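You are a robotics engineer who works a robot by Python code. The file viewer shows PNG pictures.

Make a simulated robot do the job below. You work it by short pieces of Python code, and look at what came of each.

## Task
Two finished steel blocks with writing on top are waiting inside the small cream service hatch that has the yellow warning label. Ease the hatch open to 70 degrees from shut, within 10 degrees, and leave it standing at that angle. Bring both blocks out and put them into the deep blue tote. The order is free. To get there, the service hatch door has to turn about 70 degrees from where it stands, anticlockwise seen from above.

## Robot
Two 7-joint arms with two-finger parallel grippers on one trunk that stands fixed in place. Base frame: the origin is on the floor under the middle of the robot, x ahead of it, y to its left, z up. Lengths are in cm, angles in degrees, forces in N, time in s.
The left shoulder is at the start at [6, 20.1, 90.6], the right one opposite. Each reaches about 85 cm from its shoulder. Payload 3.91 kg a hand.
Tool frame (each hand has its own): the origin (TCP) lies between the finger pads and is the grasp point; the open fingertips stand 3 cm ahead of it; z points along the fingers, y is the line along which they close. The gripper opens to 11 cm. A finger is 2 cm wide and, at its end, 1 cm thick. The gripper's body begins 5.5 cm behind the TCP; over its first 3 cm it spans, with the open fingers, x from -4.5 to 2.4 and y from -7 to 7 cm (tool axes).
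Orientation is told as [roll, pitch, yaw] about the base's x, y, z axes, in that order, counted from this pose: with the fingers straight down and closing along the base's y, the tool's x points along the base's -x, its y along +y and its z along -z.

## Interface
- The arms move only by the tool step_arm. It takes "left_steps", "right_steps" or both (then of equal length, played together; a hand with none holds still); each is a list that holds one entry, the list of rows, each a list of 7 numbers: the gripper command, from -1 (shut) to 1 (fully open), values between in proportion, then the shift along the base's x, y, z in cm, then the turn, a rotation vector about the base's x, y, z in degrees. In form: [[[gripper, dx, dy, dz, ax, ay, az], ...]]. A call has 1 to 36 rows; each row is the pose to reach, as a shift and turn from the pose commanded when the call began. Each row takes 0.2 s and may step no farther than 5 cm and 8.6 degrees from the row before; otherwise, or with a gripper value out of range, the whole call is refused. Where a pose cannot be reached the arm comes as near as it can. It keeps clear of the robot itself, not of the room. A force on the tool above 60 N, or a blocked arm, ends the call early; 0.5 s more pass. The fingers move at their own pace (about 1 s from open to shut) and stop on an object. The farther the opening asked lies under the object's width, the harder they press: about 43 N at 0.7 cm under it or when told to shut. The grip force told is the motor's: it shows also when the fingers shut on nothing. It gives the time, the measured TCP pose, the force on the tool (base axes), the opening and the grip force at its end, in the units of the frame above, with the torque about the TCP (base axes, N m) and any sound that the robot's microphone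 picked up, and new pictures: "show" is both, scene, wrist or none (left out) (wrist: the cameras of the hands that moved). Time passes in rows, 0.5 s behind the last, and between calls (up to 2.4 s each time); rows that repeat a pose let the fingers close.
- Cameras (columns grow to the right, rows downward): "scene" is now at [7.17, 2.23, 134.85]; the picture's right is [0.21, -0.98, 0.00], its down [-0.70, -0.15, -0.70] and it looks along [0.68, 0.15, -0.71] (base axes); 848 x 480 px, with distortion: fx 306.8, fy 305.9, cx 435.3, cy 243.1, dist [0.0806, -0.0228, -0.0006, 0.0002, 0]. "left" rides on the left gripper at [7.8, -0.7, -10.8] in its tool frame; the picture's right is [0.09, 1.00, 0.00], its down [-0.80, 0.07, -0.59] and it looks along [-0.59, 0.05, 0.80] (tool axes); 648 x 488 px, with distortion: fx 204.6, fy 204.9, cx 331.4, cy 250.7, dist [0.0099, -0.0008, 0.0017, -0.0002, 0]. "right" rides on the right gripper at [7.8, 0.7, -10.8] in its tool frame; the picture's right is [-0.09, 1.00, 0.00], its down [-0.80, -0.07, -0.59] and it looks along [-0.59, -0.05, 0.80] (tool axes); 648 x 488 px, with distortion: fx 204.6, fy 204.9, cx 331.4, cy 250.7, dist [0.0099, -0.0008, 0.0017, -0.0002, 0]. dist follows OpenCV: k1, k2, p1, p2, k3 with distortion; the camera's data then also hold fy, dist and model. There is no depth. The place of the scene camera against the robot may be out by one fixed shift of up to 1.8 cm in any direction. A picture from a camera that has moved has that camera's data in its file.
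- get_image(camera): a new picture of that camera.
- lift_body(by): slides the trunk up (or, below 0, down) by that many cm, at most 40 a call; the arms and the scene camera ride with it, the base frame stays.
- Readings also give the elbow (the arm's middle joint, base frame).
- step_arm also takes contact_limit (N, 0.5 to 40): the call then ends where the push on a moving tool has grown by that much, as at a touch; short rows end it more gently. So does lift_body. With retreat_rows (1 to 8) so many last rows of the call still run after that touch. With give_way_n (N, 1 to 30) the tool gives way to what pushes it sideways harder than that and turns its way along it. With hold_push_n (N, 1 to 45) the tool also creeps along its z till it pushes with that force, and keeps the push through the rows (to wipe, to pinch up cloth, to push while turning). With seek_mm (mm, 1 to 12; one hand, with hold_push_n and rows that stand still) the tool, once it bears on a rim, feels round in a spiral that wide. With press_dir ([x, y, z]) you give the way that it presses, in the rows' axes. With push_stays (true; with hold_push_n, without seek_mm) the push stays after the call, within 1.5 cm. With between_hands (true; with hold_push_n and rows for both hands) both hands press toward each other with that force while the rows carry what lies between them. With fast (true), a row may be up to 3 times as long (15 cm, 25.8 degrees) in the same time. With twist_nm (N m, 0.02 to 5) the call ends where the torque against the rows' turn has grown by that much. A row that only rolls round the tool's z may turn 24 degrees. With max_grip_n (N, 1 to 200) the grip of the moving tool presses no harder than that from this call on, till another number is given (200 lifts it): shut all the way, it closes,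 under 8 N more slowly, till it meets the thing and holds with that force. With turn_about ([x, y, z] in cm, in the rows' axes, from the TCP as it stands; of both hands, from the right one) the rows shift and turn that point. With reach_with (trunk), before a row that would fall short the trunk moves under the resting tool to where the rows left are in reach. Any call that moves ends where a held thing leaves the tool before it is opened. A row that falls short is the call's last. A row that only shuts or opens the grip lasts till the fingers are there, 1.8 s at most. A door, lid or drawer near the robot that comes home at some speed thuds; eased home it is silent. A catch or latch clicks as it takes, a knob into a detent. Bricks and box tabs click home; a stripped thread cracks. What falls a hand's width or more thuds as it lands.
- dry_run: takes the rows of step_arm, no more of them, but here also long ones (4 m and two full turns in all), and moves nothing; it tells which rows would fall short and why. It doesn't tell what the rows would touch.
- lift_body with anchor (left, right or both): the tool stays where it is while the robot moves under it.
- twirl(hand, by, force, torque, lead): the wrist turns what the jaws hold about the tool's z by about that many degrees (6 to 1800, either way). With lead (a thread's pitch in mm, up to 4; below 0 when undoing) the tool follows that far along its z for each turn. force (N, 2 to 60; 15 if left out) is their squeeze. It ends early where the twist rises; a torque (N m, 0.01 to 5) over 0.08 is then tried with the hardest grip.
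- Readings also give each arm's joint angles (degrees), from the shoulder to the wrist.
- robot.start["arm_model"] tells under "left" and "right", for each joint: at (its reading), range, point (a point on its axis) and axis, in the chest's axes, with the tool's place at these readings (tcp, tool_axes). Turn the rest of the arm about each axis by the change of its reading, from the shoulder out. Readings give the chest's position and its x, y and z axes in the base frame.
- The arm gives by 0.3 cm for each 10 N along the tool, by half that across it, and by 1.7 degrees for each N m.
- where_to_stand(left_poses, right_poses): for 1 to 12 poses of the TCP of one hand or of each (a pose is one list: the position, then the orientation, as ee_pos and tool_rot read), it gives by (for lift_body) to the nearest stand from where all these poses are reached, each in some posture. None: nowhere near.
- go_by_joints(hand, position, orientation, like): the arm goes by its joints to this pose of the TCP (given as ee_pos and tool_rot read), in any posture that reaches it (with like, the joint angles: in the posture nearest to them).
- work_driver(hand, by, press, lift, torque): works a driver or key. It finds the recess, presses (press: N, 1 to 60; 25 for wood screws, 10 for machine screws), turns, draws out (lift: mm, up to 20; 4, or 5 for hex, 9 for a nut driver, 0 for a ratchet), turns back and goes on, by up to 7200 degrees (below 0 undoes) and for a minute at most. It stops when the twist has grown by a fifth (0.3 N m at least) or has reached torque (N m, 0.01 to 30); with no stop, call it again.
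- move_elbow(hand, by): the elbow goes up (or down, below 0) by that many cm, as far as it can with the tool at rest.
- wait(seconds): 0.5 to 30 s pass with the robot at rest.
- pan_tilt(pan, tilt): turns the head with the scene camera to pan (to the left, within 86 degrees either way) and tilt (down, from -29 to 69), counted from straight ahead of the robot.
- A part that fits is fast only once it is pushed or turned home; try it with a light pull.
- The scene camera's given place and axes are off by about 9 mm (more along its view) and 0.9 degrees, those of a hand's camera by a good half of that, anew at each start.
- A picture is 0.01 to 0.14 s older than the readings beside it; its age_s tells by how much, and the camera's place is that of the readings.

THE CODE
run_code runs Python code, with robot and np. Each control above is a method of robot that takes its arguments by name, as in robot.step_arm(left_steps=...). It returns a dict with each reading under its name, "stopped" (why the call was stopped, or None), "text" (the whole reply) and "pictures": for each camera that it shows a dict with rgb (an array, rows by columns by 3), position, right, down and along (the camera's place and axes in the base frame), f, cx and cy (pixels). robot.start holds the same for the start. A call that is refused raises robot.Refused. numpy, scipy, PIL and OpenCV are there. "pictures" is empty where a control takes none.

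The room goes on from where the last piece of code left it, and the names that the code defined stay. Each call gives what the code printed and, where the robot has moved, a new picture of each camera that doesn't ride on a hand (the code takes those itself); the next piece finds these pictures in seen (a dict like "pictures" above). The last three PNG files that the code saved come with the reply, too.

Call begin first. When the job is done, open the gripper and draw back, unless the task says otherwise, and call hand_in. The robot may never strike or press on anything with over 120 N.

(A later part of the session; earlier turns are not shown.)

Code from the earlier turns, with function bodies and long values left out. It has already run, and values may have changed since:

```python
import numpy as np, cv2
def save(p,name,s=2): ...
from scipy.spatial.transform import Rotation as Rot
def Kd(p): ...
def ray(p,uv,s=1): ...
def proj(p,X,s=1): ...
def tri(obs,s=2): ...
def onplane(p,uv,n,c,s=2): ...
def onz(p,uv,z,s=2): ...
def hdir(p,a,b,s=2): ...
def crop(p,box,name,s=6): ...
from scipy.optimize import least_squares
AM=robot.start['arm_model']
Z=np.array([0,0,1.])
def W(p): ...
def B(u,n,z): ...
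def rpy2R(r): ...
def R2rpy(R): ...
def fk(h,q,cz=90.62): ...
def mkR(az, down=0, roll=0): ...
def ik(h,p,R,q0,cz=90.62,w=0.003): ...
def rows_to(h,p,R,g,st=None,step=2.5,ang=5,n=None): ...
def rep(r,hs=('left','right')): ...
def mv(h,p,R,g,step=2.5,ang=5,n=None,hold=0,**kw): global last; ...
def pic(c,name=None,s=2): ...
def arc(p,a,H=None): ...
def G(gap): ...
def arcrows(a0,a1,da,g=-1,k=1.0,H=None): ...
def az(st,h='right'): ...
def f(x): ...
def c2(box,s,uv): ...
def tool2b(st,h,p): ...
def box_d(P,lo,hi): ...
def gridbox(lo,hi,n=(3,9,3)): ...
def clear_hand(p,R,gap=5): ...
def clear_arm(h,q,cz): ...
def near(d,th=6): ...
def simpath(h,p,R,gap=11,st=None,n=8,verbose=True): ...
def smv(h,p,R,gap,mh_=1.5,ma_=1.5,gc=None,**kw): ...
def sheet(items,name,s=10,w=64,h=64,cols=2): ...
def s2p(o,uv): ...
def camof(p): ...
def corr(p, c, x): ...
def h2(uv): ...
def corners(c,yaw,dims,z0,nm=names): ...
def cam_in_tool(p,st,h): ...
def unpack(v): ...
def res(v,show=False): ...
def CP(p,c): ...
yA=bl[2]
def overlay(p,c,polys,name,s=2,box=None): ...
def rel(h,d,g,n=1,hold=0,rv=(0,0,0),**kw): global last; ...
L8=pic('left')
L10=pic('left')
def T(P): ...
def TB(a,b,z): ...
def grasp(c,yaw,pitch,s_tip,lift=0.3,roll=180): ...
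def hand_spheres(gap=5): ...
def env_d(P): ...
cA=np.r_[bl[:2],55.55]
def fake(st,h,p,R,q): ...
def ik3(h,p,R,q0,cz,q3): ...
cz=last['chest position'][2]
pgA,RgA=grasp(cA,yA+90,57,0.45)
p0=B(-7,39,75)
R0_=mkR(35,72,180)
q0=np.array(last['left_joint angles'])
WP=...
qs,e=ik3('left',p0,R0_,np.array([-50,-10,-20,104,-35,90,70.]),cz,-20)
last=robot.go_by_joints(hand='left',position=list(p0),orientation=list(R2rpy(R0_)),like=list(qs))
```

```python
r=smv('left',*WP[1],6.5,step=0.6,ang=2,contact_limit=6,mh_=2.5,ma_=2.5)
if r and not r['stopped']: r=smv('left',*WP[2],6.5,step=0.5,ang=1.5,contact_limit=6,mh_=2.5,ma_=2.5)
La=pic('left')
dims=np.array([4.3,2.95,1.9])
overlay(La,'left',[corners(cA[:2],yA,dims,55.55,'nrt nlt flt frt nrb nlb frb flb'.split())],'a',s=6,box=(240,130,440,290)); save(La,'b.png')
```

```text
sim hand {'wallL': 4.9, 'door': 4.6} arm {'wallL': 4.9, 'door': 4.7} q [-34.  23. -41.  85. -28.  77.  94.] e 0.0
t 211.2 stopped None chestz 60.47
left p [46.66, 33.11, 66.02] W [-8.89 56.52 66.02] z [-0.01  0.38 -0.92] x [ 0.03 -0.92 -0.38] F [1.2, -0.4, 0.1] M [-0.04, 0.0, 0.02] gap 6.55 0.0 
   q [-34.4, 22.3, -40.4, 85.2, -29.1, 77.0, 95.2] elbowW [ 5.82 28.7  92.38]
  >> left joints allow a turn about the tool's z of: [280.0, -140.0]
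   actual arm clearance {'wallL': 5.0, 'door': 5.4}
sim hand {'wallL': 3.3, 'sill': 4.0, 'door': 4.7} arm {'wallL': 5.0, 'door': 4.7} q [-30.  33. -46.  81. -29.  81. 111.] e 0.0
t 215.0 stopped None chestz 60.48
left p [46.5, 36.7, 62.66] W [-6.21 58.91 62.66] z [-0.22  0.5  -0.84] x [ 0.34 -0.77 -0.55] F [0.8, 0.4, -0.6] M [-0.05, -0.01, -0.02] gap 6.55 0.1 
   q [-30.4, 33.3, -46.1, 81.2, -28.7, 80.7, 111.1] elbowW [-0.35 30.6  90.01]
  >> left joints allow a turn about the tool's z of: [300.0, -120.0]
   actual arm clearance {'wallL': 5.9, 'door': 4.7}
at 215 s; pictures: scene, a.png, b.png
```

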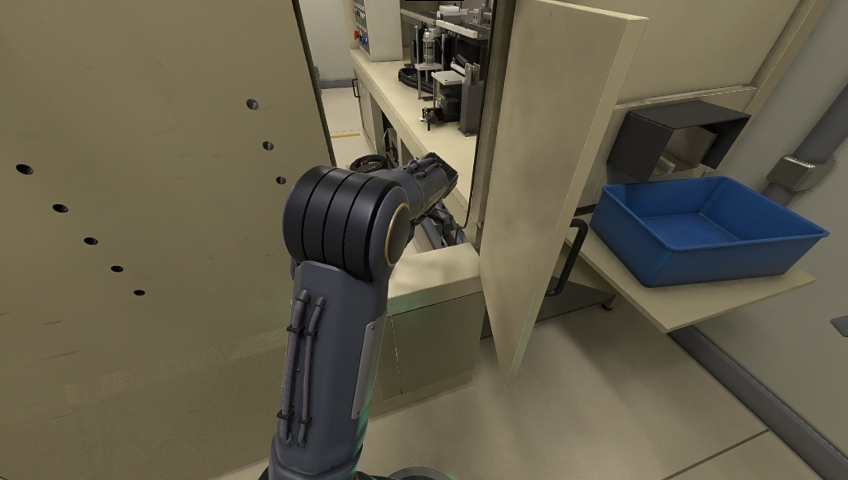

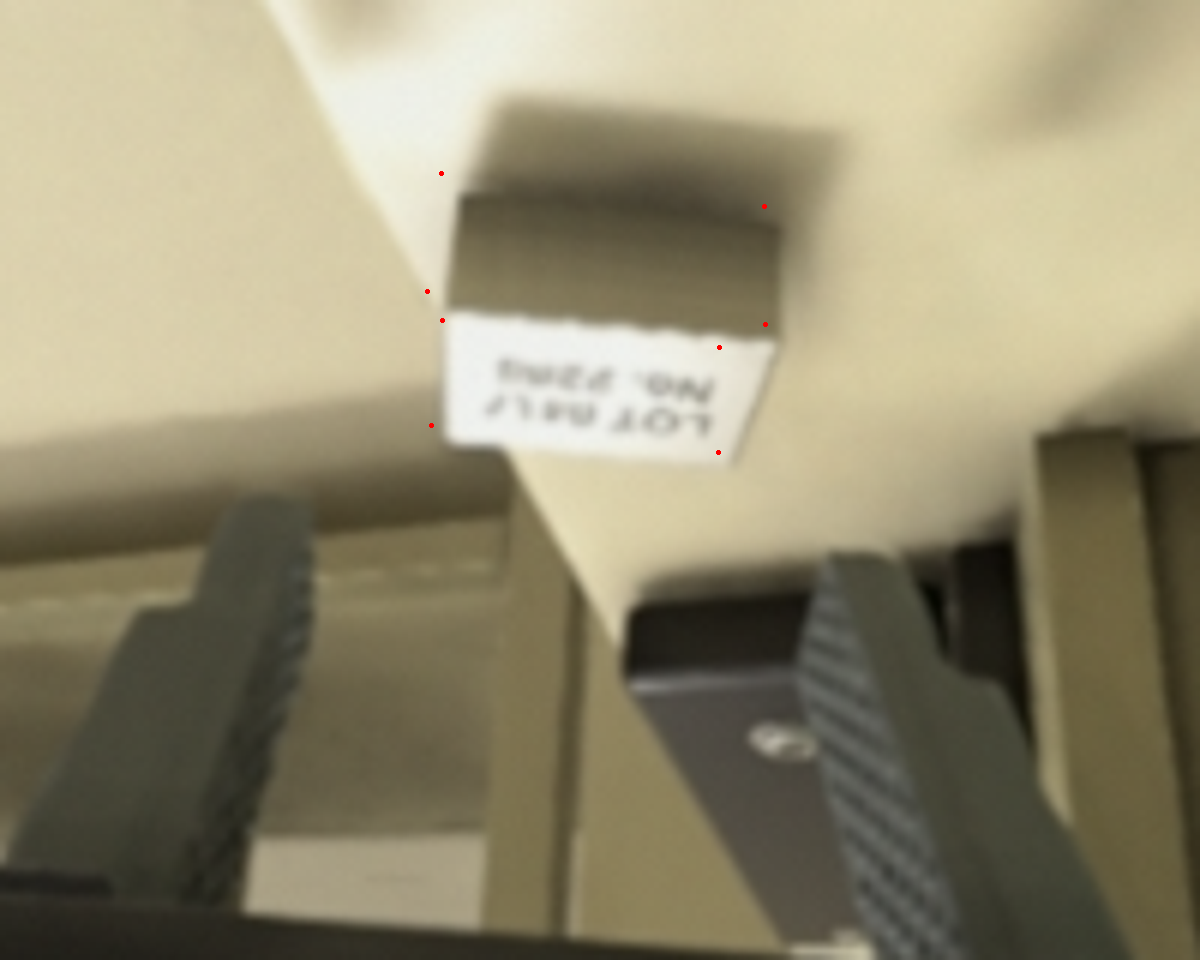

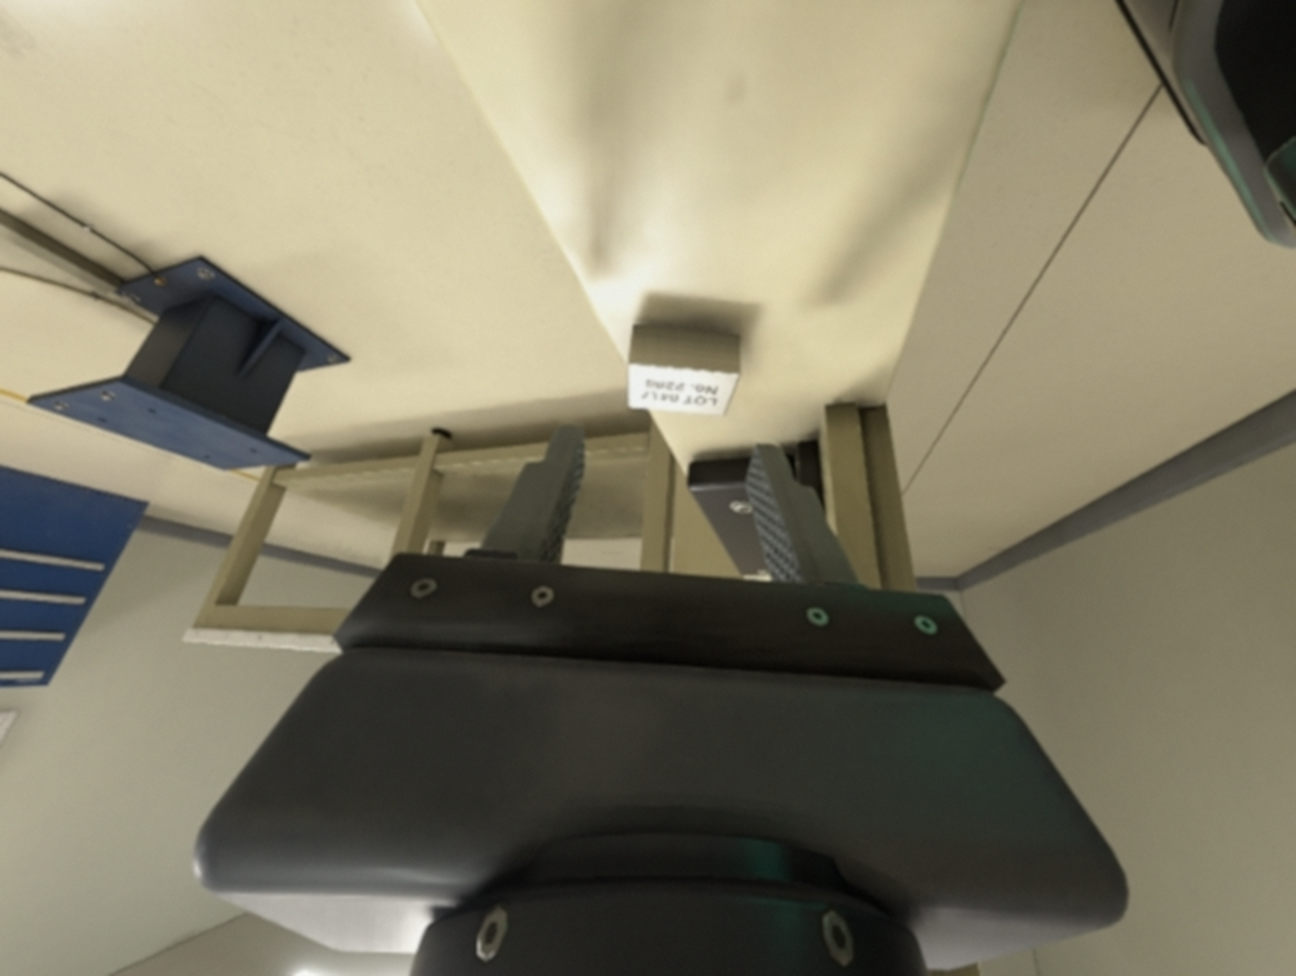

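```python
fA=np.array([np.cos(np.radians(yA+90)),np.sin(np.radians(yA+90)),0])
pg2=pgA+0.2*RgA[:,1]+0.25*fA; pg2[2]=58.85
r=smv('left',pg2,RgA,6.5,mh_=-0.1,step=0.4,contact_limit=4)
Lb=pic('left')
if r and not r['stopped']:
    rel('left',[0,0,0],-1,hold=3,max_grip_n=45)
Lc=pic('left')
oa=sheet([(Lb,(334,228)),(Lc,(334,228))],'a.png',s=6,w=128,h=96)
```

```text
sim hand {'wallL': 3.0, 'sill': 0.1, 'door': 4.6} arm {'door': 4.6} q [-29.  36. -46.  85. -28.  75. 114.] e 0.0
t 217.4 stopped None chestz 60.48
left p [46.11, 37.06, 58.91] W [-5.68 58.88 58.91] z [-0.22  0.5  -0.84] x [ 0.34 -0.77 -0.55] F [0.3, -0.1, 0.7] M [0.0, 0.03, 0.0] gap 6.55 0.0 
   q [-29.0, 35.2, -45.9, 85.8, -28.3, 74.6, 113.5] elbowW [-0.94 31.07 89.68]
  >> left joints allow a turn about the tool's z of: [300.0, -120.0]
   actual arm clearance {'door': 5.1}
t 218.8 stopped None chestz 60.48
left p [46.13, 37.02, 58.92] W [-5.72 58.87 58.92] z [-0.23  0.49 -0.84] x [ 0.34 -0.77 -0.54] F [-0.4, -0.2, 1.9] M [0.0, 0.13, -0.02] gap 4.33 43.0 
   q [-28.9, 35.3, -45.9, 85.6, -28.1, 74.9, 113.7] elbowW [-0.88 30.73 89.78]
  >> left joints allow a turn about the tool's z of: [300.0, -120.0]
at 219 s; pictures: scene, a.png
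```

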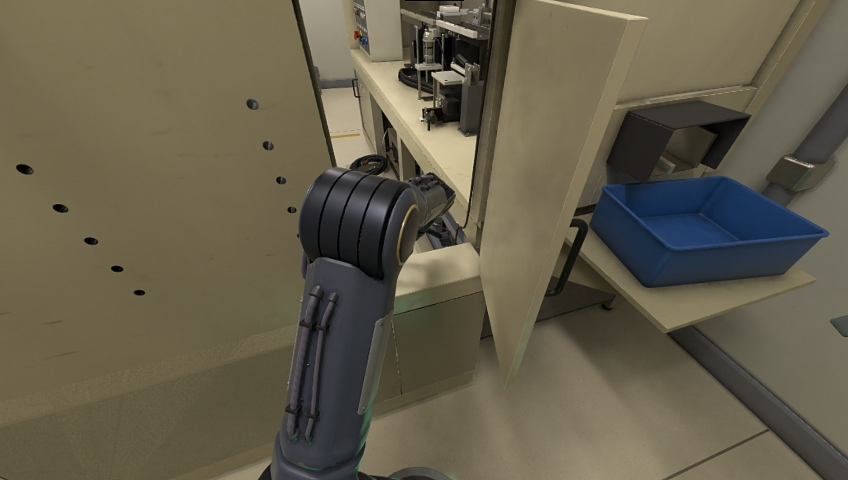

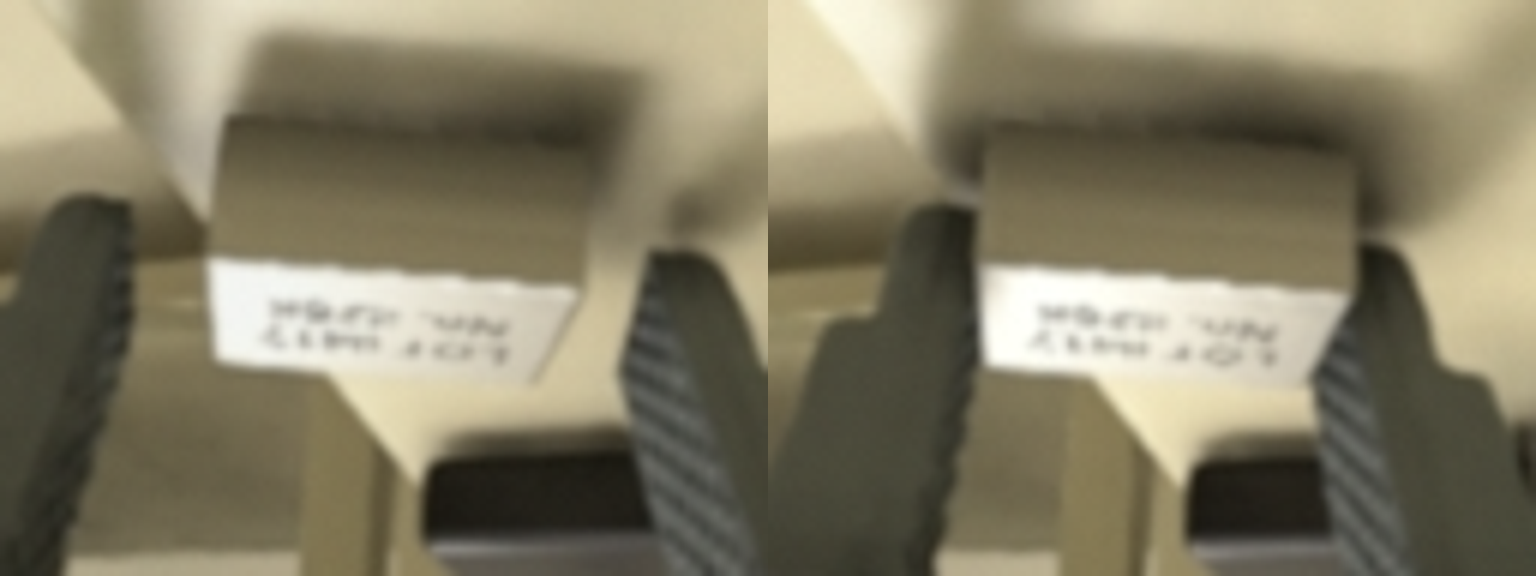

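```python
stA=last; pA0=np.array(last['left_ee_pos']); RA0=rpy2R(last['left_tool_rot']); cA2=cA+0.2*RgA[:,1]+0.25*fA
rel('left',Z*1.5,-1,n=5,hold=2,contact_limit=10)
def clear_hand(p,R,gap=5):
    Ph,rh=hand_spheres(gap); Ph=np.vstack([Ph,[0,0,-20.5]]); rh=np.r_[rh,5]
    return {k:round(float((v-rh).min()),1) for k,v in env_d(p+Ph@R.T).items()}
def placed(u,n,psi):
    Rz=Rot.from_euler('z',psi-yA,degrees=True).as_matrix(); c=B(u,n,55.55)
    return c+Rz@(pA0-cA2),Rz@RA0,c
out=[]
for psi in range(10,60,5):
  for u in np.arange(-13,-6,0.5):
    for n in (54,55,56,57,58):
        p,R,c=placed(u,n,psi); d1=clear_hand(p,R,6); d1.pop('sill')
        p2,R2=grasp(c,psi,48,-1.0); d2=clear_hand(p2,R2,5); d2.pop('sill')
        out.append((min(min(d1.values()),min(d2.values())),psi,float(u),n,near(d1,4),near(d2,4)))
out.sort(key=lambda t:-t[0])
for o in out[:14]: print(o)
```

```text
t 220.5 stopped None chestz 60.48
left p [46.16, 37.05, 60.32] W [-5.72 58.91 60.32] z [-0.22  0.5  -0.84] x [ 0.35 -0.77 -0.54] F [0.9, -0.7, -2.0] M [-0.04, -0.01, 0.05] gap 4.33 43.0 
   q [-29.7, 34.2, -46.2, 84.3, -28.3, 76.9, 112.9] elbowW [-0.96 30.5  90.16]
  >> left joints allow a turn about the tool's z of: [300.0, -120.0]
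(3.6, 55, -8.5, 56, {'jambR': 3.6}, {'wallL': 3.9})
(3.6, 55, -8.5, 57, {'jambR': 3.6}, {'wallL': 3.9})
(3.6, 55, -8.5, 58, {'jambR': 3.6}, {'wallL': 3.9})
(3.5, 55, -8.0, 55, {'door': 3.8}, {'wallL': 3.5})
(3.4, 50, -8.5, 57, {'jambR': 3.4, 'door': 3.9}, {'wallL': 3.4})
(3.4, 50, -8.5, 58, {'jambR': 3.4}, {'wallL': 3.4})
(3.4, 55, -8.5, 55, {'jambR': 3.6, 'door': 3.4}, {})
(3.4, 55, -8.0, 56, {}, {'wallL': 3.4})
(3.4, 55, -8.0, 57, {}, {'wallL': 3.4})
(3.4, 55, -8.0, 58, {}, {'wallL': 3.4})
(3.4, 55, -7.5, 54, {'door': 3.6}, {'wallL': 3.4})
(3.2, 50, -8.5, 56, {'jambR': 3.4, 'door': 3.2}, {'wallL': 3.4})
(3.2, 55, -8.0, 54, {'door': 3.2}, {'wallL': 3.8})
(3.1, 55, -9.0, 56, {'jambR': 3.1, 'door': 3.7}, {})
at 220 s; pictures: scene
```

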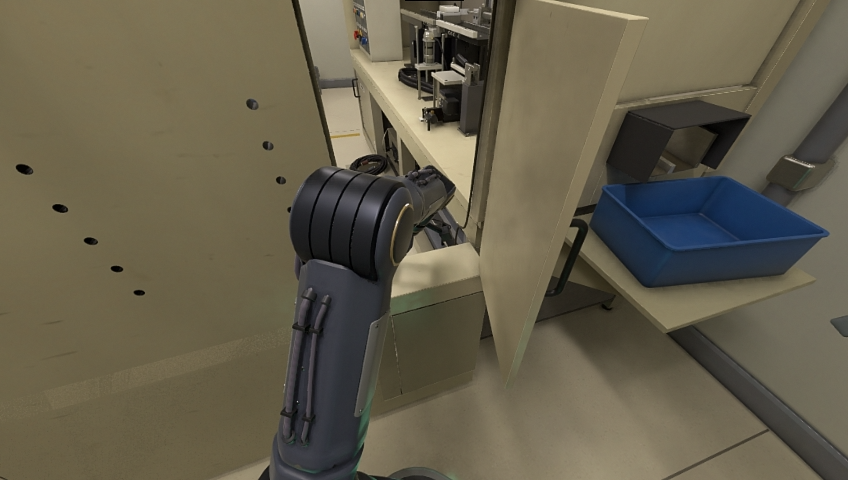

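```python
psi=49
pP,RP,cA3=placed(-8.5,56.5,psi)
r=smv('left',pP+Z*1.3,RP,4.3,gc=-1,mh_=1,ma_=2,step=0.4,ang=1.5,contact_limit=6)
if r and not r['stopped']:
    d=pP[2]-0.2-last['left_ee_pos'][2]
    rel('left',Z*d,-1,n=12,hold=2,contact_limit=3.5)
Lb=pic('left','a')
```

```text
sim hand {'wallL': 4.1, 'jambR': 3.4, 'sill': 1.4, 'door': 3.4} arm {'jambR': 2.4, 'big': 5.2, 'door': 2.4} q [-26.  44. -47.  71. -15.  93. 129.] e 0.0
t 224.4 stopped None chestz 60.48
left p [47.18, 32.67, 60.23] W [-9.57 56.58 60.23] z [-0.41  0.36 -0.84] x [ 0.63 -0.55 -0.54] F [-0.3, 0.2, -2.7] M [-0.03, -0.04, -0.02] gap 4.33 43.1 
   q [-27.2, 43.2, -47.3, 72.0, -15.0, 92.5, 129.6] elbowW [-5.03 31.96 87.51]
  >> left joints allow a turn about the tool's z of: [330.0, -90.0]
   actual arm clearance {'jambR': 2.4, 'big': 5.4, 'door': 2.2}
t 227.5 stopped stopped in row 13 (left hand): the force on the tool changed by as much as was asked; the commanded pose now lies on the row's line, as far along as the tool got chestz 60.47
left p [47.03, 32.66, 59.03] W [-9.47 56.47 59.03] z [-0.41  0.35 -0.84] x [ 0.63 -0.55 -0.54] F [-0.3, 0.4, -1.1] M [-0.03, 0.02, 0.06] gap 4.33 42.8 
   q [-26.7, 44.0, -47.0, 73.4, -14.7, 90.4, 130.1] elbowW [-5.47 32.26 86.72]
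  >> left joints allow a turn about the tool's z of: [330.0, -90.0]
  >> stopped in row 13 (left hand): the force on the tool changed by as much as was asked; the commanded pose now lies on the row's line, as far along as the tool got
at 228 s; pictures: scene, a.png
```

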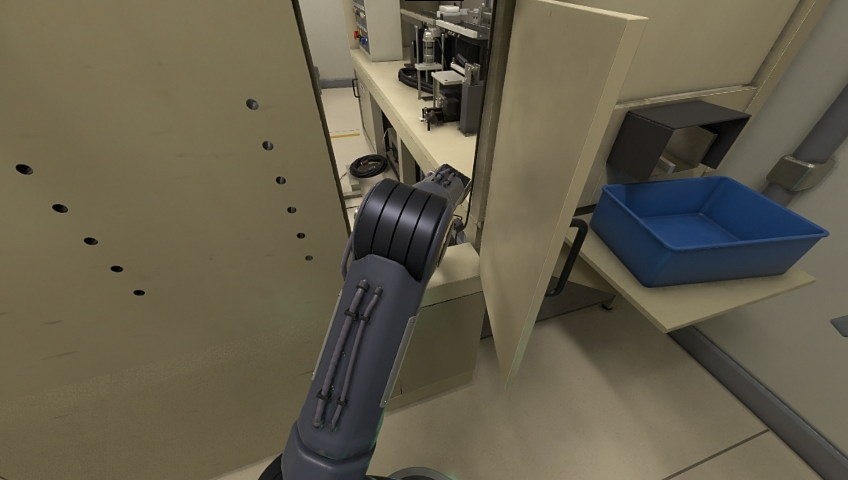

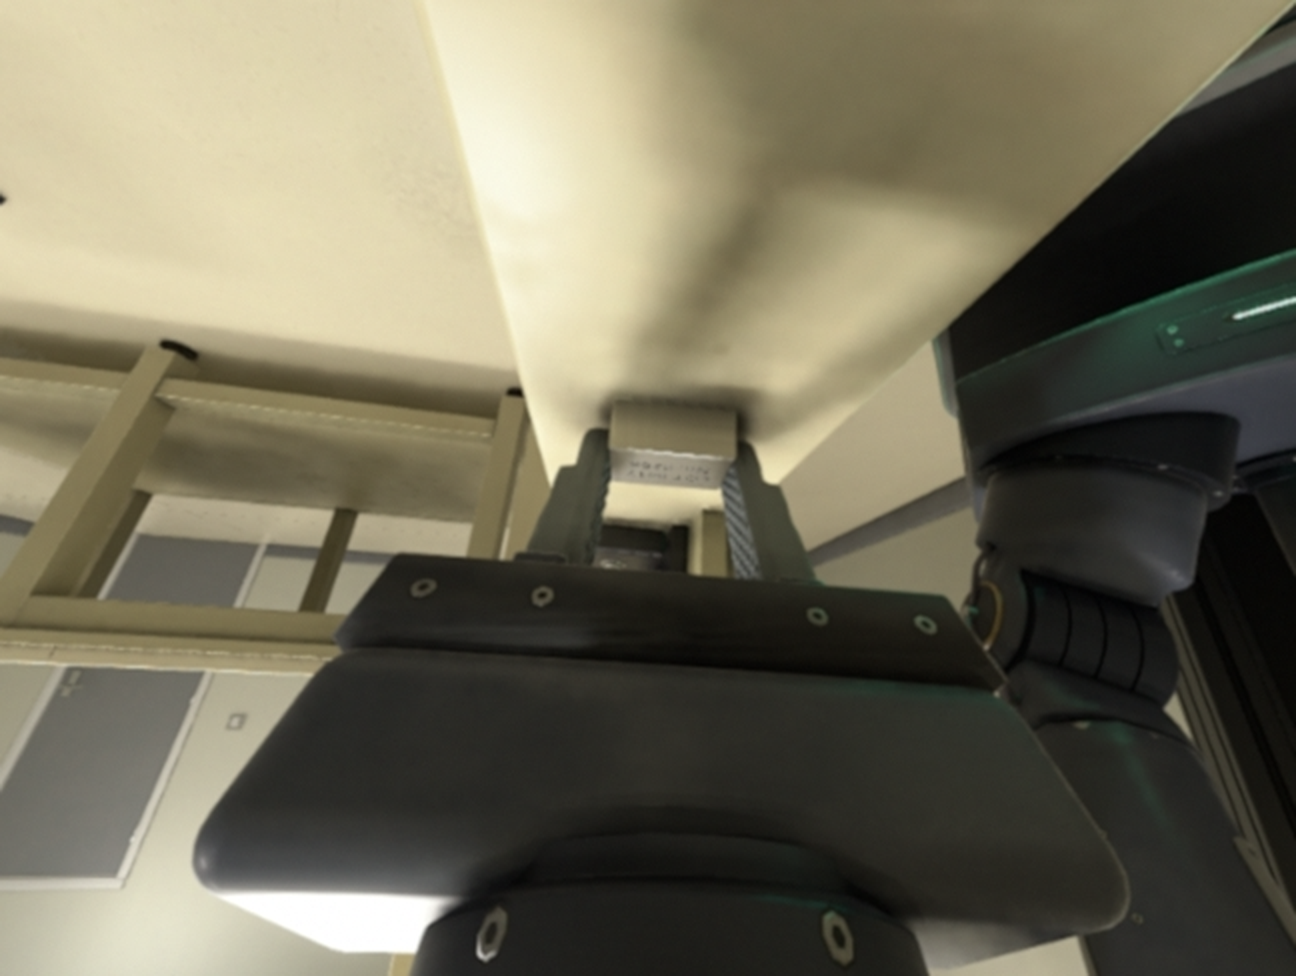

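```python
rel('left',[0,0,0],G(6),hold=4)
r=rel('left',[0,0,4.5],G(6),n=9,contact_limit=5)
pg,Rg=grasp(cA3,psi,48,-1.0)
pre=pg-3.5*Rg[:,2]+Z*2
st=last
WP2=[(B(-9,55.5,64),mkR(100,64,180)),(B(-9,53,64),mkR(70,56,180)),(pre,Rg),(pg,Rg)]
for p,R in WP2:
    _,_,q=simpath('left',p,R,5.5,st=st); st=fake(st,'left',p,R,q)
```

```text
t 229.1 stopped None chestz 60.48
left p [47.16, 32.66, 59.0] W [-9.56 56.56 59.  ] z [-0.41  0.35 -0.84] x [ 0.63 -0.55 -0.54] F [-0.6, 0.4, 0.2] M [-0.01, 0.02, -0.04] gap 6.03 0.1 
   q [-26.8, 44.0, -47.0, 73.4, -14.7, 90.5, 130.2] elbowW [-5.36 32.03 87.25]
  >> left joints allow a turn about the tool's z of: [330.0, -90.0]
t 231.3 stopped None chestz 60.48
left p [47.13, 32.7, 63.38] W [-9.51 56.57 63.38] z [-0.41  0.36 -0.84] x [ 0.63 -0.55 -0.54] F [0.8, 0.2, 0.2] M [0.01, 0.0, 0.03] gap 6.03 0.0 
   q [-28.2, 41.6, -48.0, 68.8, -15.9, 97.0, 128.0] elbowW [-4.69 31.34 88.02]
  >> left joints allow a turn about the tool's z of: [320.0, -90.0]
sim hand {'wallL': 5.2, 'jambR': 3.5, 'sill': 4.7, 'door': 2.3} arm {'jambR': 2.7, 'door': 1.7} q [-36.  26. -43.  87. -29.  77. 105.] e 0.0
sim hand {'wallL': 4.4, 'sill': 5.2, 'door': 3.4} arm {'door': 3.2} q [-46.  15. -40. 104. -48.  66.  96.] e 0.0
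sim hand {'wallL': 3.7, 'sill': 4.6, 'door': 4.8} arm {'door': 3.8} q [-51.   6. -39. 119. -67.  57.  96.] e 0.0
sim hand {'wallL': 3.3, 'sill': 0.0} arm {'door': 5.9} q [-45.  14. -42. 120. -71.  45. 101.] e 0.0
at 231 s; pictures: scene
```

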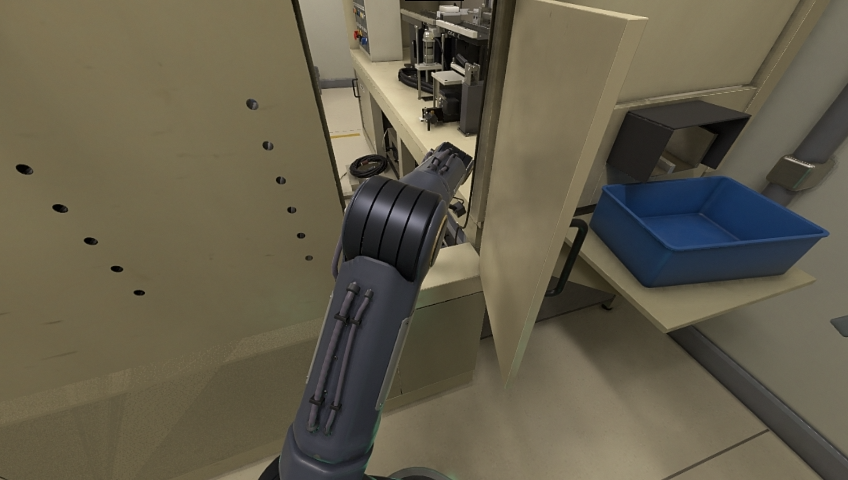

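```python
WP2=[(B(-8.3,56.8,63.8),mkR(132,68,180)),(B(-8.3,56,64),mkR(95,68,180)),(B(-8.8,53.5,64),mkR(68,58,180)),(pre,Rg)]
for p,R in WP2:
    r=smv('left',p,R,5.5,mh_=2.3,ma_=2.0,step=0.5,ang=2.2,contact_limit=6)
    if not r or r['stopped']: break
La=pic('left')
dims=np.array([4.35,3.0,1.9]); NM8='nrt nlt flt frt nrb nlb frb flb'.split()
overlay(La,'left',[corners(cA3[:2],psi,dims,55.55,NM8)],'a',s=6,box=(240,130,440,290))
```

```text
sim hand {'jambR': 3.7, 'sill': 4.6, 'door': 3.6} arm {'wallL': 5.0, 'jambR': 2.9, 'big': 5.9, 'door': 2.6} q [-29.  33. -46.  76. -15.  88. 122.] e 0.0
t 232.9 stopped None chestz 60.48
left p [46.39, 33.71, 63.83] W [-8.27 56.74 63.83] z [-0.25  0.28 -0.93] x [ 0.62 -0.69 -0.37] F [0.0, 0.2, 0.0] M [0.03, 0.0, 0.01] gap 5.5 0.1 
   q [-29.4, 32.4, -46.6, 76.0, -15.5, 87.6, 122.6] elbowW [ 0.47 30.54 90.13]
  >> left joints allow a turn about the tool's z of: [310.0, -100.0]
   actual arm clearance {'wallL': 5.0, 'door': 5.7}
sim hand {'wallL': 4.5, 'sill': 5.0, 'door': 4.3} arm {'wallL': 4.8, 'door': 5.4} q [-34.  23. -41.  88. -28.  75.  98.] e 0.0
t 236.7 stopped None chestz 60.48
left p [45.93, 33.12, 64.14] W [-8.37 56.   64.14] z [-0.03  0.38 -0.92] x [ 0.08 -0.92 -0.38] F [0.2, 1.1, 0.4] M [0.0, -0.01, -0.02] gap 5.5 0.0 
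   q [-34.6, 22.5, -41.4, 88.5, -28.7, 74.6, 98.6] elbowW [ 5.29 28.65 92.52]
  >> left joints allow a turn about the tool's z of: [280.0, -140.0]
   actual arm clearance {'wallL': 4.9, 'door': 5.7}
sim hand {'wallL': 4.0, 'sill': 5.2, 'door': 4.9} arm {'wallL': 5.3, 'door': 4.6} q [-44.  14. -39. 104. -47.  65.  92.] e 0.0
t 239.7 stopped None chestz 60.48
left p [44.47, 31.09, 63.72] W [-8.81 53.54 63.72] z [ 0.2   0.49 -0.85] x [-0.32 -0.79 -0.53] F [0.2, 0.1, -0.2] M [-0.01, -0.04, 0.02] gap 5.5 0.0 
   q [-43.5, 14.1, -39.2, 103.8, -46.7, 64.8, 92.5] elbowW [10.34 26.76 93.14]
  >> left joints allow a turn about the tool's z of: [270.0, -170.0]
   actual arm clearance {'door': 4.7}
sim hand {'wallL': 3.7, 'sill': 4.6, 'door': 5.7} arm {'door': 4.7} q [-50.   6. -38. 119. -67.  57.  96.] e 0.0
t 242.1 stopped None chestz 60.48
left p [42.86, 29.3, 63.28] W [-8.96 51.14 63.28] z [ 0.44  0.5  -0.74] x [-0.49 -0.56 -0.67] F [0.4, 0.1, -0.8] M [0.02, -0.02, 0.0] gap 5.5 0.0 
   q [-49.7, 5.3, -37.1, 119.0, -67.1, 57.4, 96.2] elbowW [15.27 26.33 93.01]
  >> left joints allow a turn about the tool's z of: [260.0, -70.0]
   actual arm clearance {'door': 5.9}
at 242 s; pictures: scene, a.png
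```

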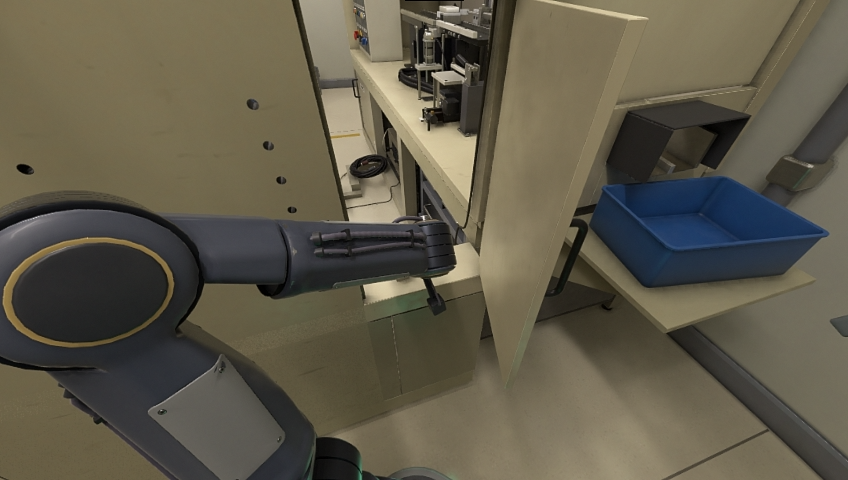

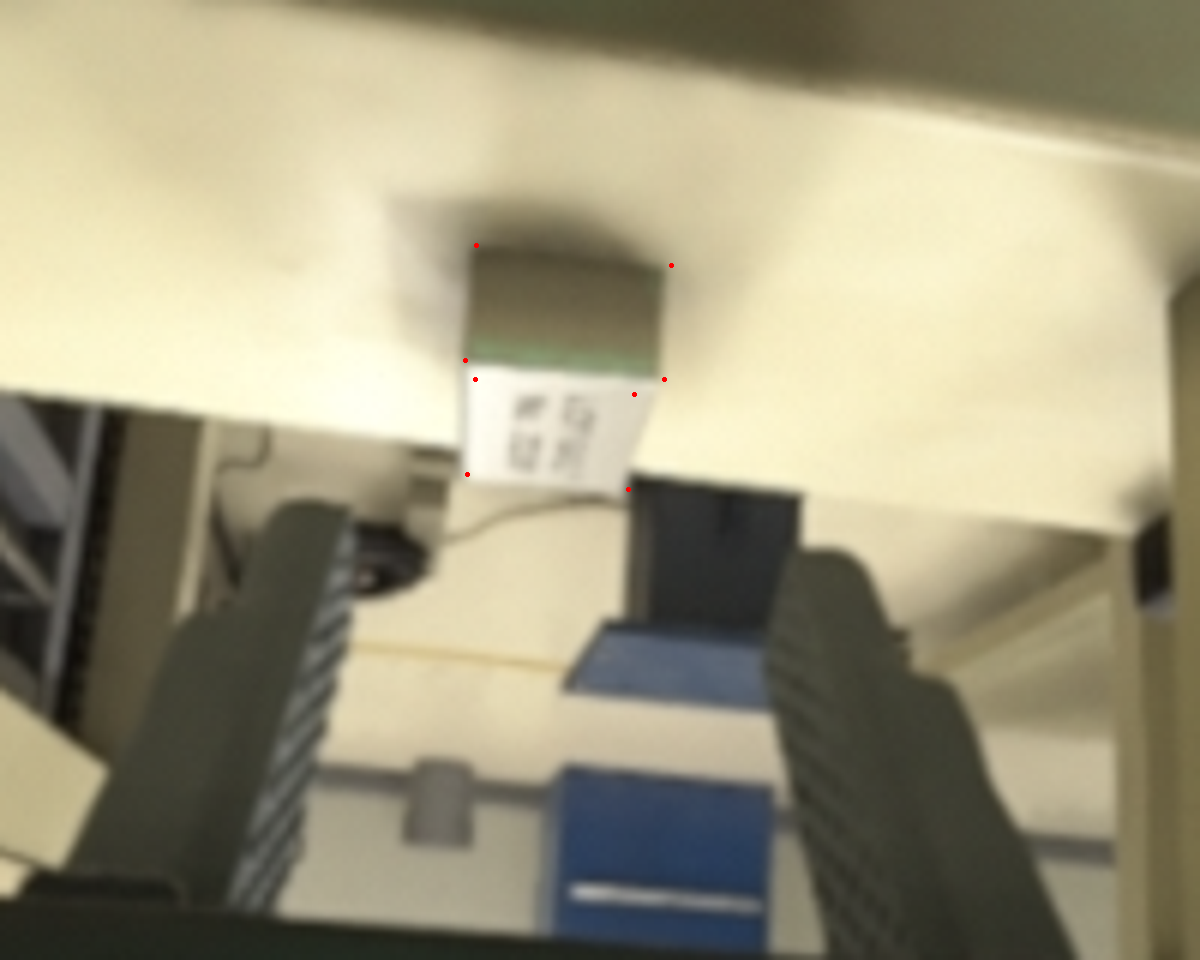

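```python
pg3=pg.copy(); pg3[2]=58.65
r=smv('left',pg3,Rg,5.0,mh_=-0.1,step=0.4,contact_limit=4)
Lb=pic('left')
oa=sheet([(L8,(334,228)),(Lb,(334,228))],'a.png',s=8,w=96,h=80)
```

```text
sim hand {'wallL': 3.3, 'sill': 0.1} arm {'door': 5.9} q [-43.  13. -40. 120. -71.  45. 102.] e 0.0
t 245.3 stopped None chestz 60.48
left p [44.5, 31.24, 58.82] W [-8.72 53.67 58.82] z [ 0.43  0.51 -0.74] x [-0.49 -0.56 -0.67] F [0.1, -0.7, -0.4] M [0.01, 0.02, 0.01] gap 5.03 0.1 
   q [-43.5, 12.9, -40.1, 120.4, -71.1, 45.8, 101.3] elbowW [11.05 26.62 93.23]
  >> left joints allow a turn about the tool's z of: [270.0, -70.0]
   actual arm clearance {}
at 245 s; pictures: scene, a.png
```

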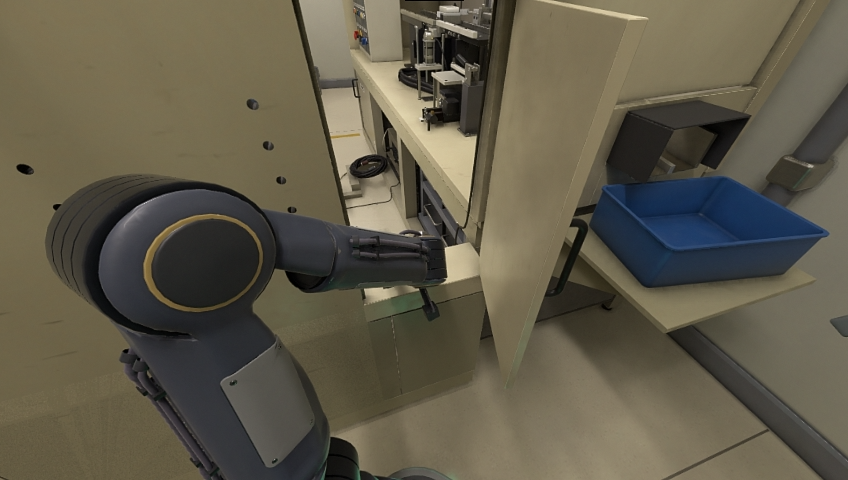

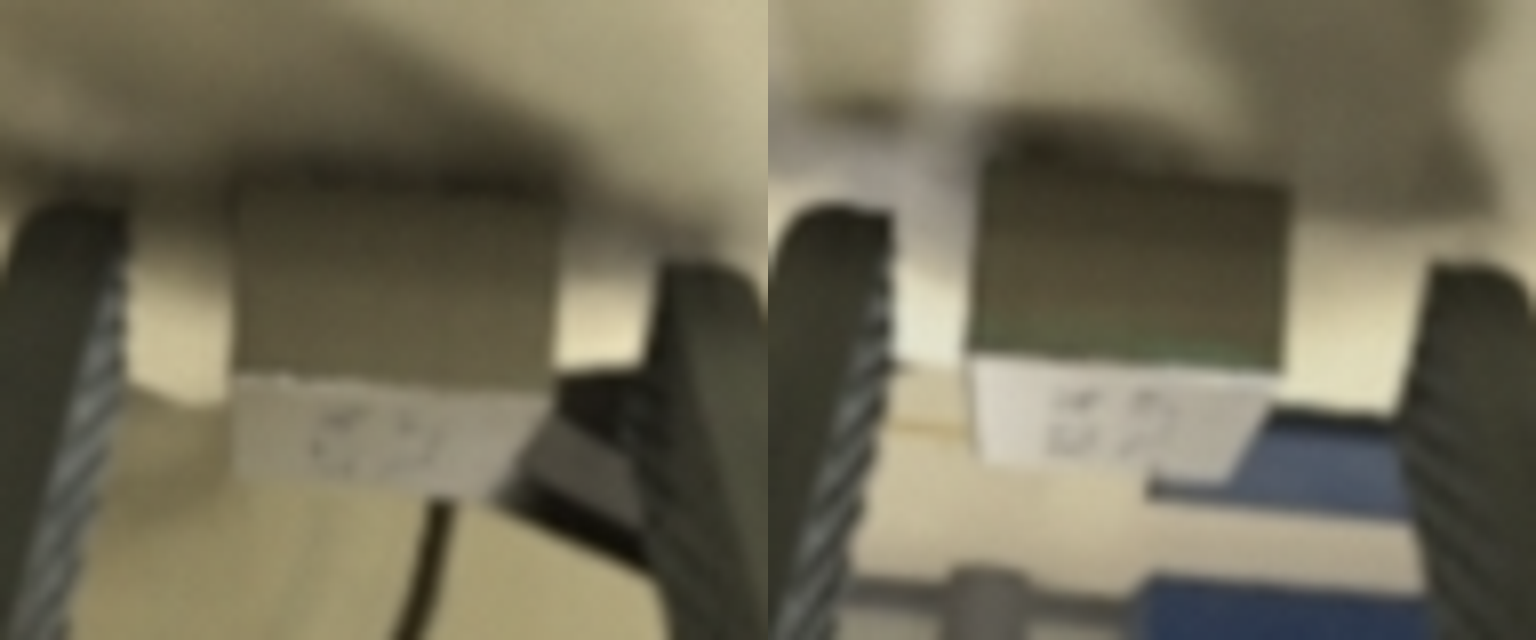

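```python
fP=np.array([np.cos(np.radians(psi)),np.sin(np.radians(psi)),0])
rel('left',-0.28*Rg[:,1]-0.18*Z+0.25*fP,G(5),n=3,contact_limit=4)
rel('left',[0,0,0],-1,hold=3,max_grip_n=45)
Lb=pic('left')
rel('left',Z*3,-1,n=8,hold=3,contact_limit=12)
Lc=pic('left')
oa=sheet([(L10,(334,228)),(Lb,(334,228)),(Lc,(334,228))],'a.png',s=6,w=88,h=80,cols=3)
```

```text
t 246.4 stopped None chestz 60.48
left p [44.78, 31.37, 58.59] W [-8.82 53.96 58.59] z [ 0.43  0.51 -0.74] x [-0.49 -0.56 -0.67] F [-0.5, 1.3, 0.7] M [-0.01, 0.01, 0.0] gap 5.03 0.2 
   q [-42.8, 13.9, -40.1, 119.8, -71.0, 44.8, 101.3] elbowW [10.33 26.78 93.35]
  >> left joints allow a turn about the tool's z of: [270.0, -70.0]
t 248.0 stopped None chestz 60.48
left p [44.75, 31.38, 58.58] W [-8.8  53.94 58.58] z [ 0.44  0.51 -0.74] x [-0.49 -0.56 -0.67] F [-0.8, 0.3, 0.4] M [-0.03, 0.06, 0.0] gap 2.92 43.4 
   q [-42.9, 13.8, -40.2, 120.0, -71.5, 44.8, 101.7] elbowW [10.33 26.78 93.35]
  >> left joints allow a turn about the tool's z of: [270.0, -70.0]
t 250.4 stopped None chestz 60.48
left p [44.75, 31.22, 61.46] W [-8.91 53.83 61.46] z [ 0.44  0.51 -0.74] x [-0.49 -0.56 -0.67] F [-0.4, -0.7, -3.1] M [-0.06, 0.06, 0.02] gap 2.92 43.2 
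   q [-44.6, 9.9, -38.8, 117.3, -68.0, 50.4, 95.8] elbowW [13.12 26.54 93.32]
  >> left joints allow a turn about the tool's z of: [270.0, -190.0]
at 250 s; pictures: scene, a.png
```

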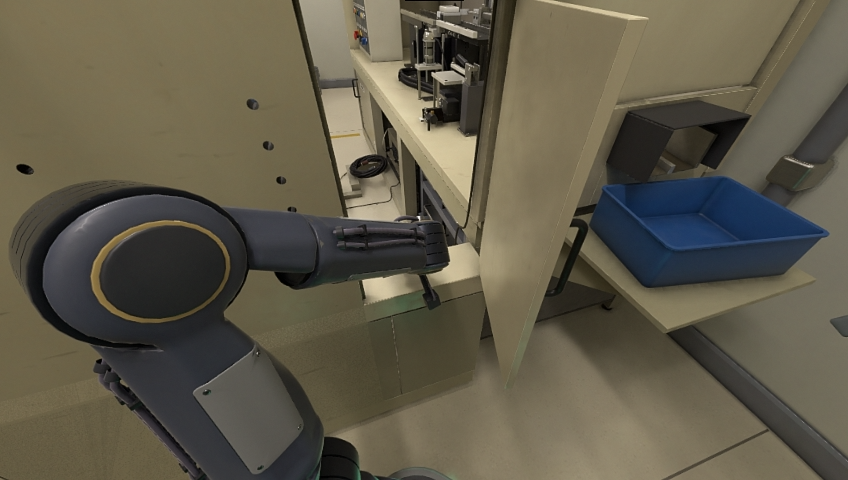

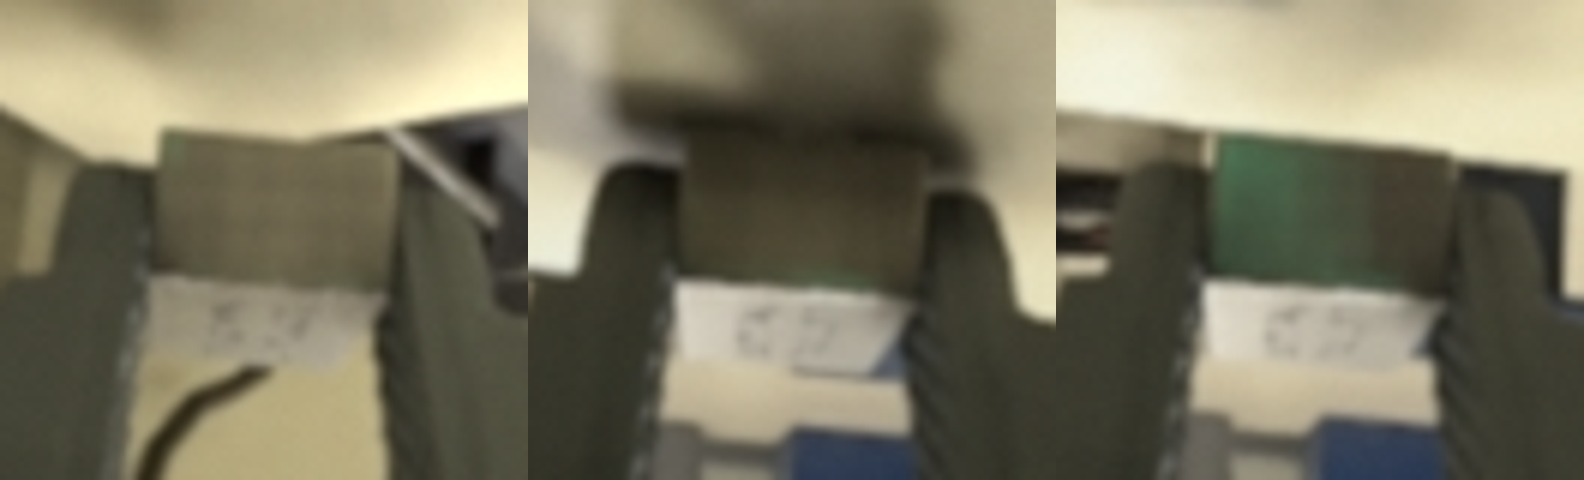

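```python
r=smv('left',B(-11,48,67),mkR(25,48,180),2.9,gc=-1,mh_=2.5,ma_=2.5,step=0.7,ang=2,contact_limit=8)
if r and not r['stopped']: r=smv('left',B(-11,40,78),mkR(5,48,180),2.9,gc=-1,step=0.8,ang=2)
q=last['left_joint angles']
for c in (60.6,70,80,90,100.5):
    p,R,_=fk('left',q,c); print(c,near(clear_arm('left',q,c),12),near(clear_hand(p,R,3),8), near(clear_arm('right',last['right_joint angles'],c),8))
Lx=pic('left','a')
```

```text
sim hand {'wallL': 3.7, 'sill': 3.5} arm {} q [-52.  -7. -32. 121. -65.  54.  74.] e 0.0
t 254.1 stopped None chestz 60.48
left p [42.07, 25.73, 67.09] W [-10.97  48.08  67.09] z [ 0.6   0.28 -0.74] x [-0.67 -0.32 -0.67] F [-0.3, 1.0, -1.7] M [-0.02, 0.03, -0.03] gap 2.92 42.7 
   q [-51.7, -7.0, -30.9, 120.8, -65.0, 54.7, 73.5] elbowW [22.54 26.76 91.03]
  >> left joints allow a turn about the tool's z of: [250.0, -100.0]
   actual arm clearance {}
sim hand {'wallL': 5.6} arm {} q [-62. -19. -18. 111. -52.  74.  51.] e 0.0
t 257.8 stopped None chestz 60.55
left p [36.34, 19.93, 78.13] W [-11.12  39.93  78.13] z [ 0.66  0.06 -0.75] x [-0.74 -0.07 -0.67] F [0.1, -0.7, -1.8] M [0.0, 0.04, 0.01] gap 2.92 43.1 
   q [-62.9, -19.2, -18.2, 111.0, -51.8, 74.1, 50.9] elbowW [28.62 28.79 87.09]
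  >> left joints allow a turn about the tool's z of: [230.0, -130.0]
   actual arm clearance {}
60.6 {'door': 10.8} {'door': 7.0} {}
70 {'door': 10.8} {'door': 7.0} {}
80 {'pipe': 9.4} {'door': 7.0} {}
90 {'pipe': 5.7} {'top': 6.4} {}
100.5 {'pipe': 5.7} {'top': 6.4} {}
at 258 s; pictures: scene, a.png
```

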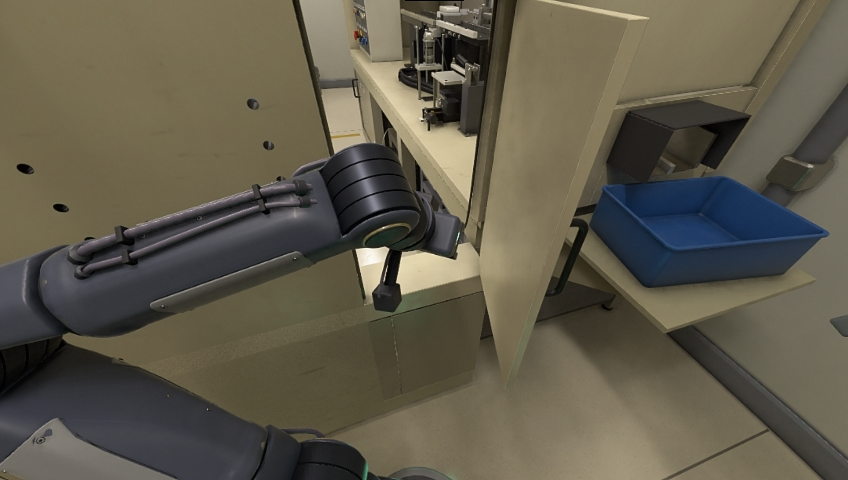

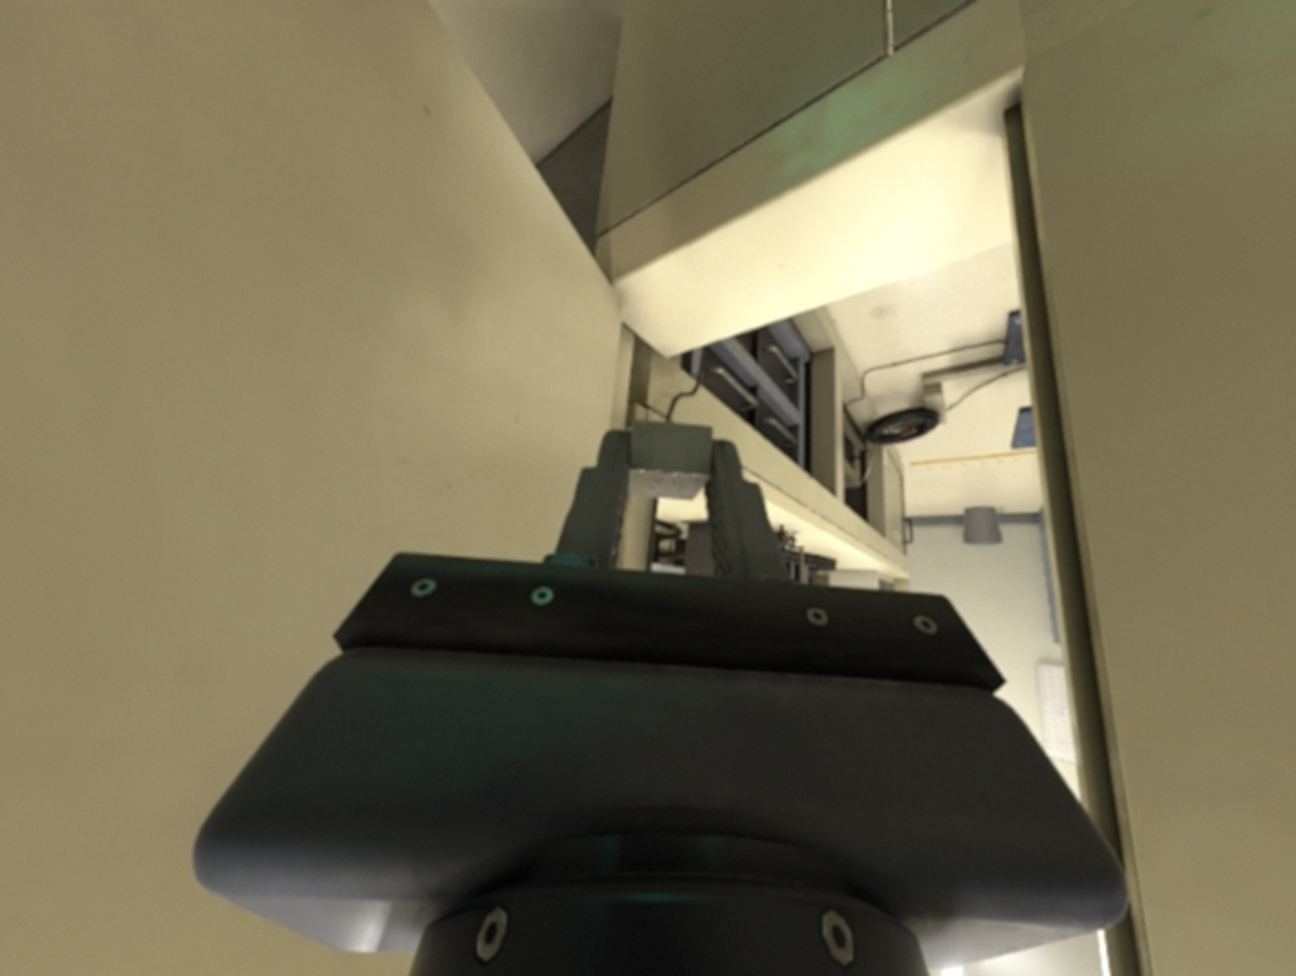

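```python
last=robot.move_elbow(hand='left',by=2.8); rep(last,('left',))
q=last['left_joint angles']
for c in (60.6,80,100.5):
    p,R,_=fk('left',q,c); print(c,near(clear_arm('left',q,c),14),near(clear_hand(p,R,3),8))
```

```text
t 259.3 stopped None chestz 60.52
left p [36.35, 19.93, 78.1] W [-11.12  39.93  78.1 ] z [ 0.66  0.06 -0.75] x [-0.74 -0.07 -0.67] F [-0.2, 0.9, -1.5] M [-0.01, 0.09, -0.01] gap 2.92 42.9 
   q [-21.8, -18.3, 10.7, 111.0, -39.6, 64.0, 40.4] elbowW [27.35 21.38 89.23]
60.6 {'door': 10.8, 'handle': 13.3} {'door': 7.0}
80 {'pipe': 13.8, 'door': 12.4} {'door': 7.0}
100.5 {'pipe': 12.6} {'top': 6.3}
at 259 s; pictures: scene
```

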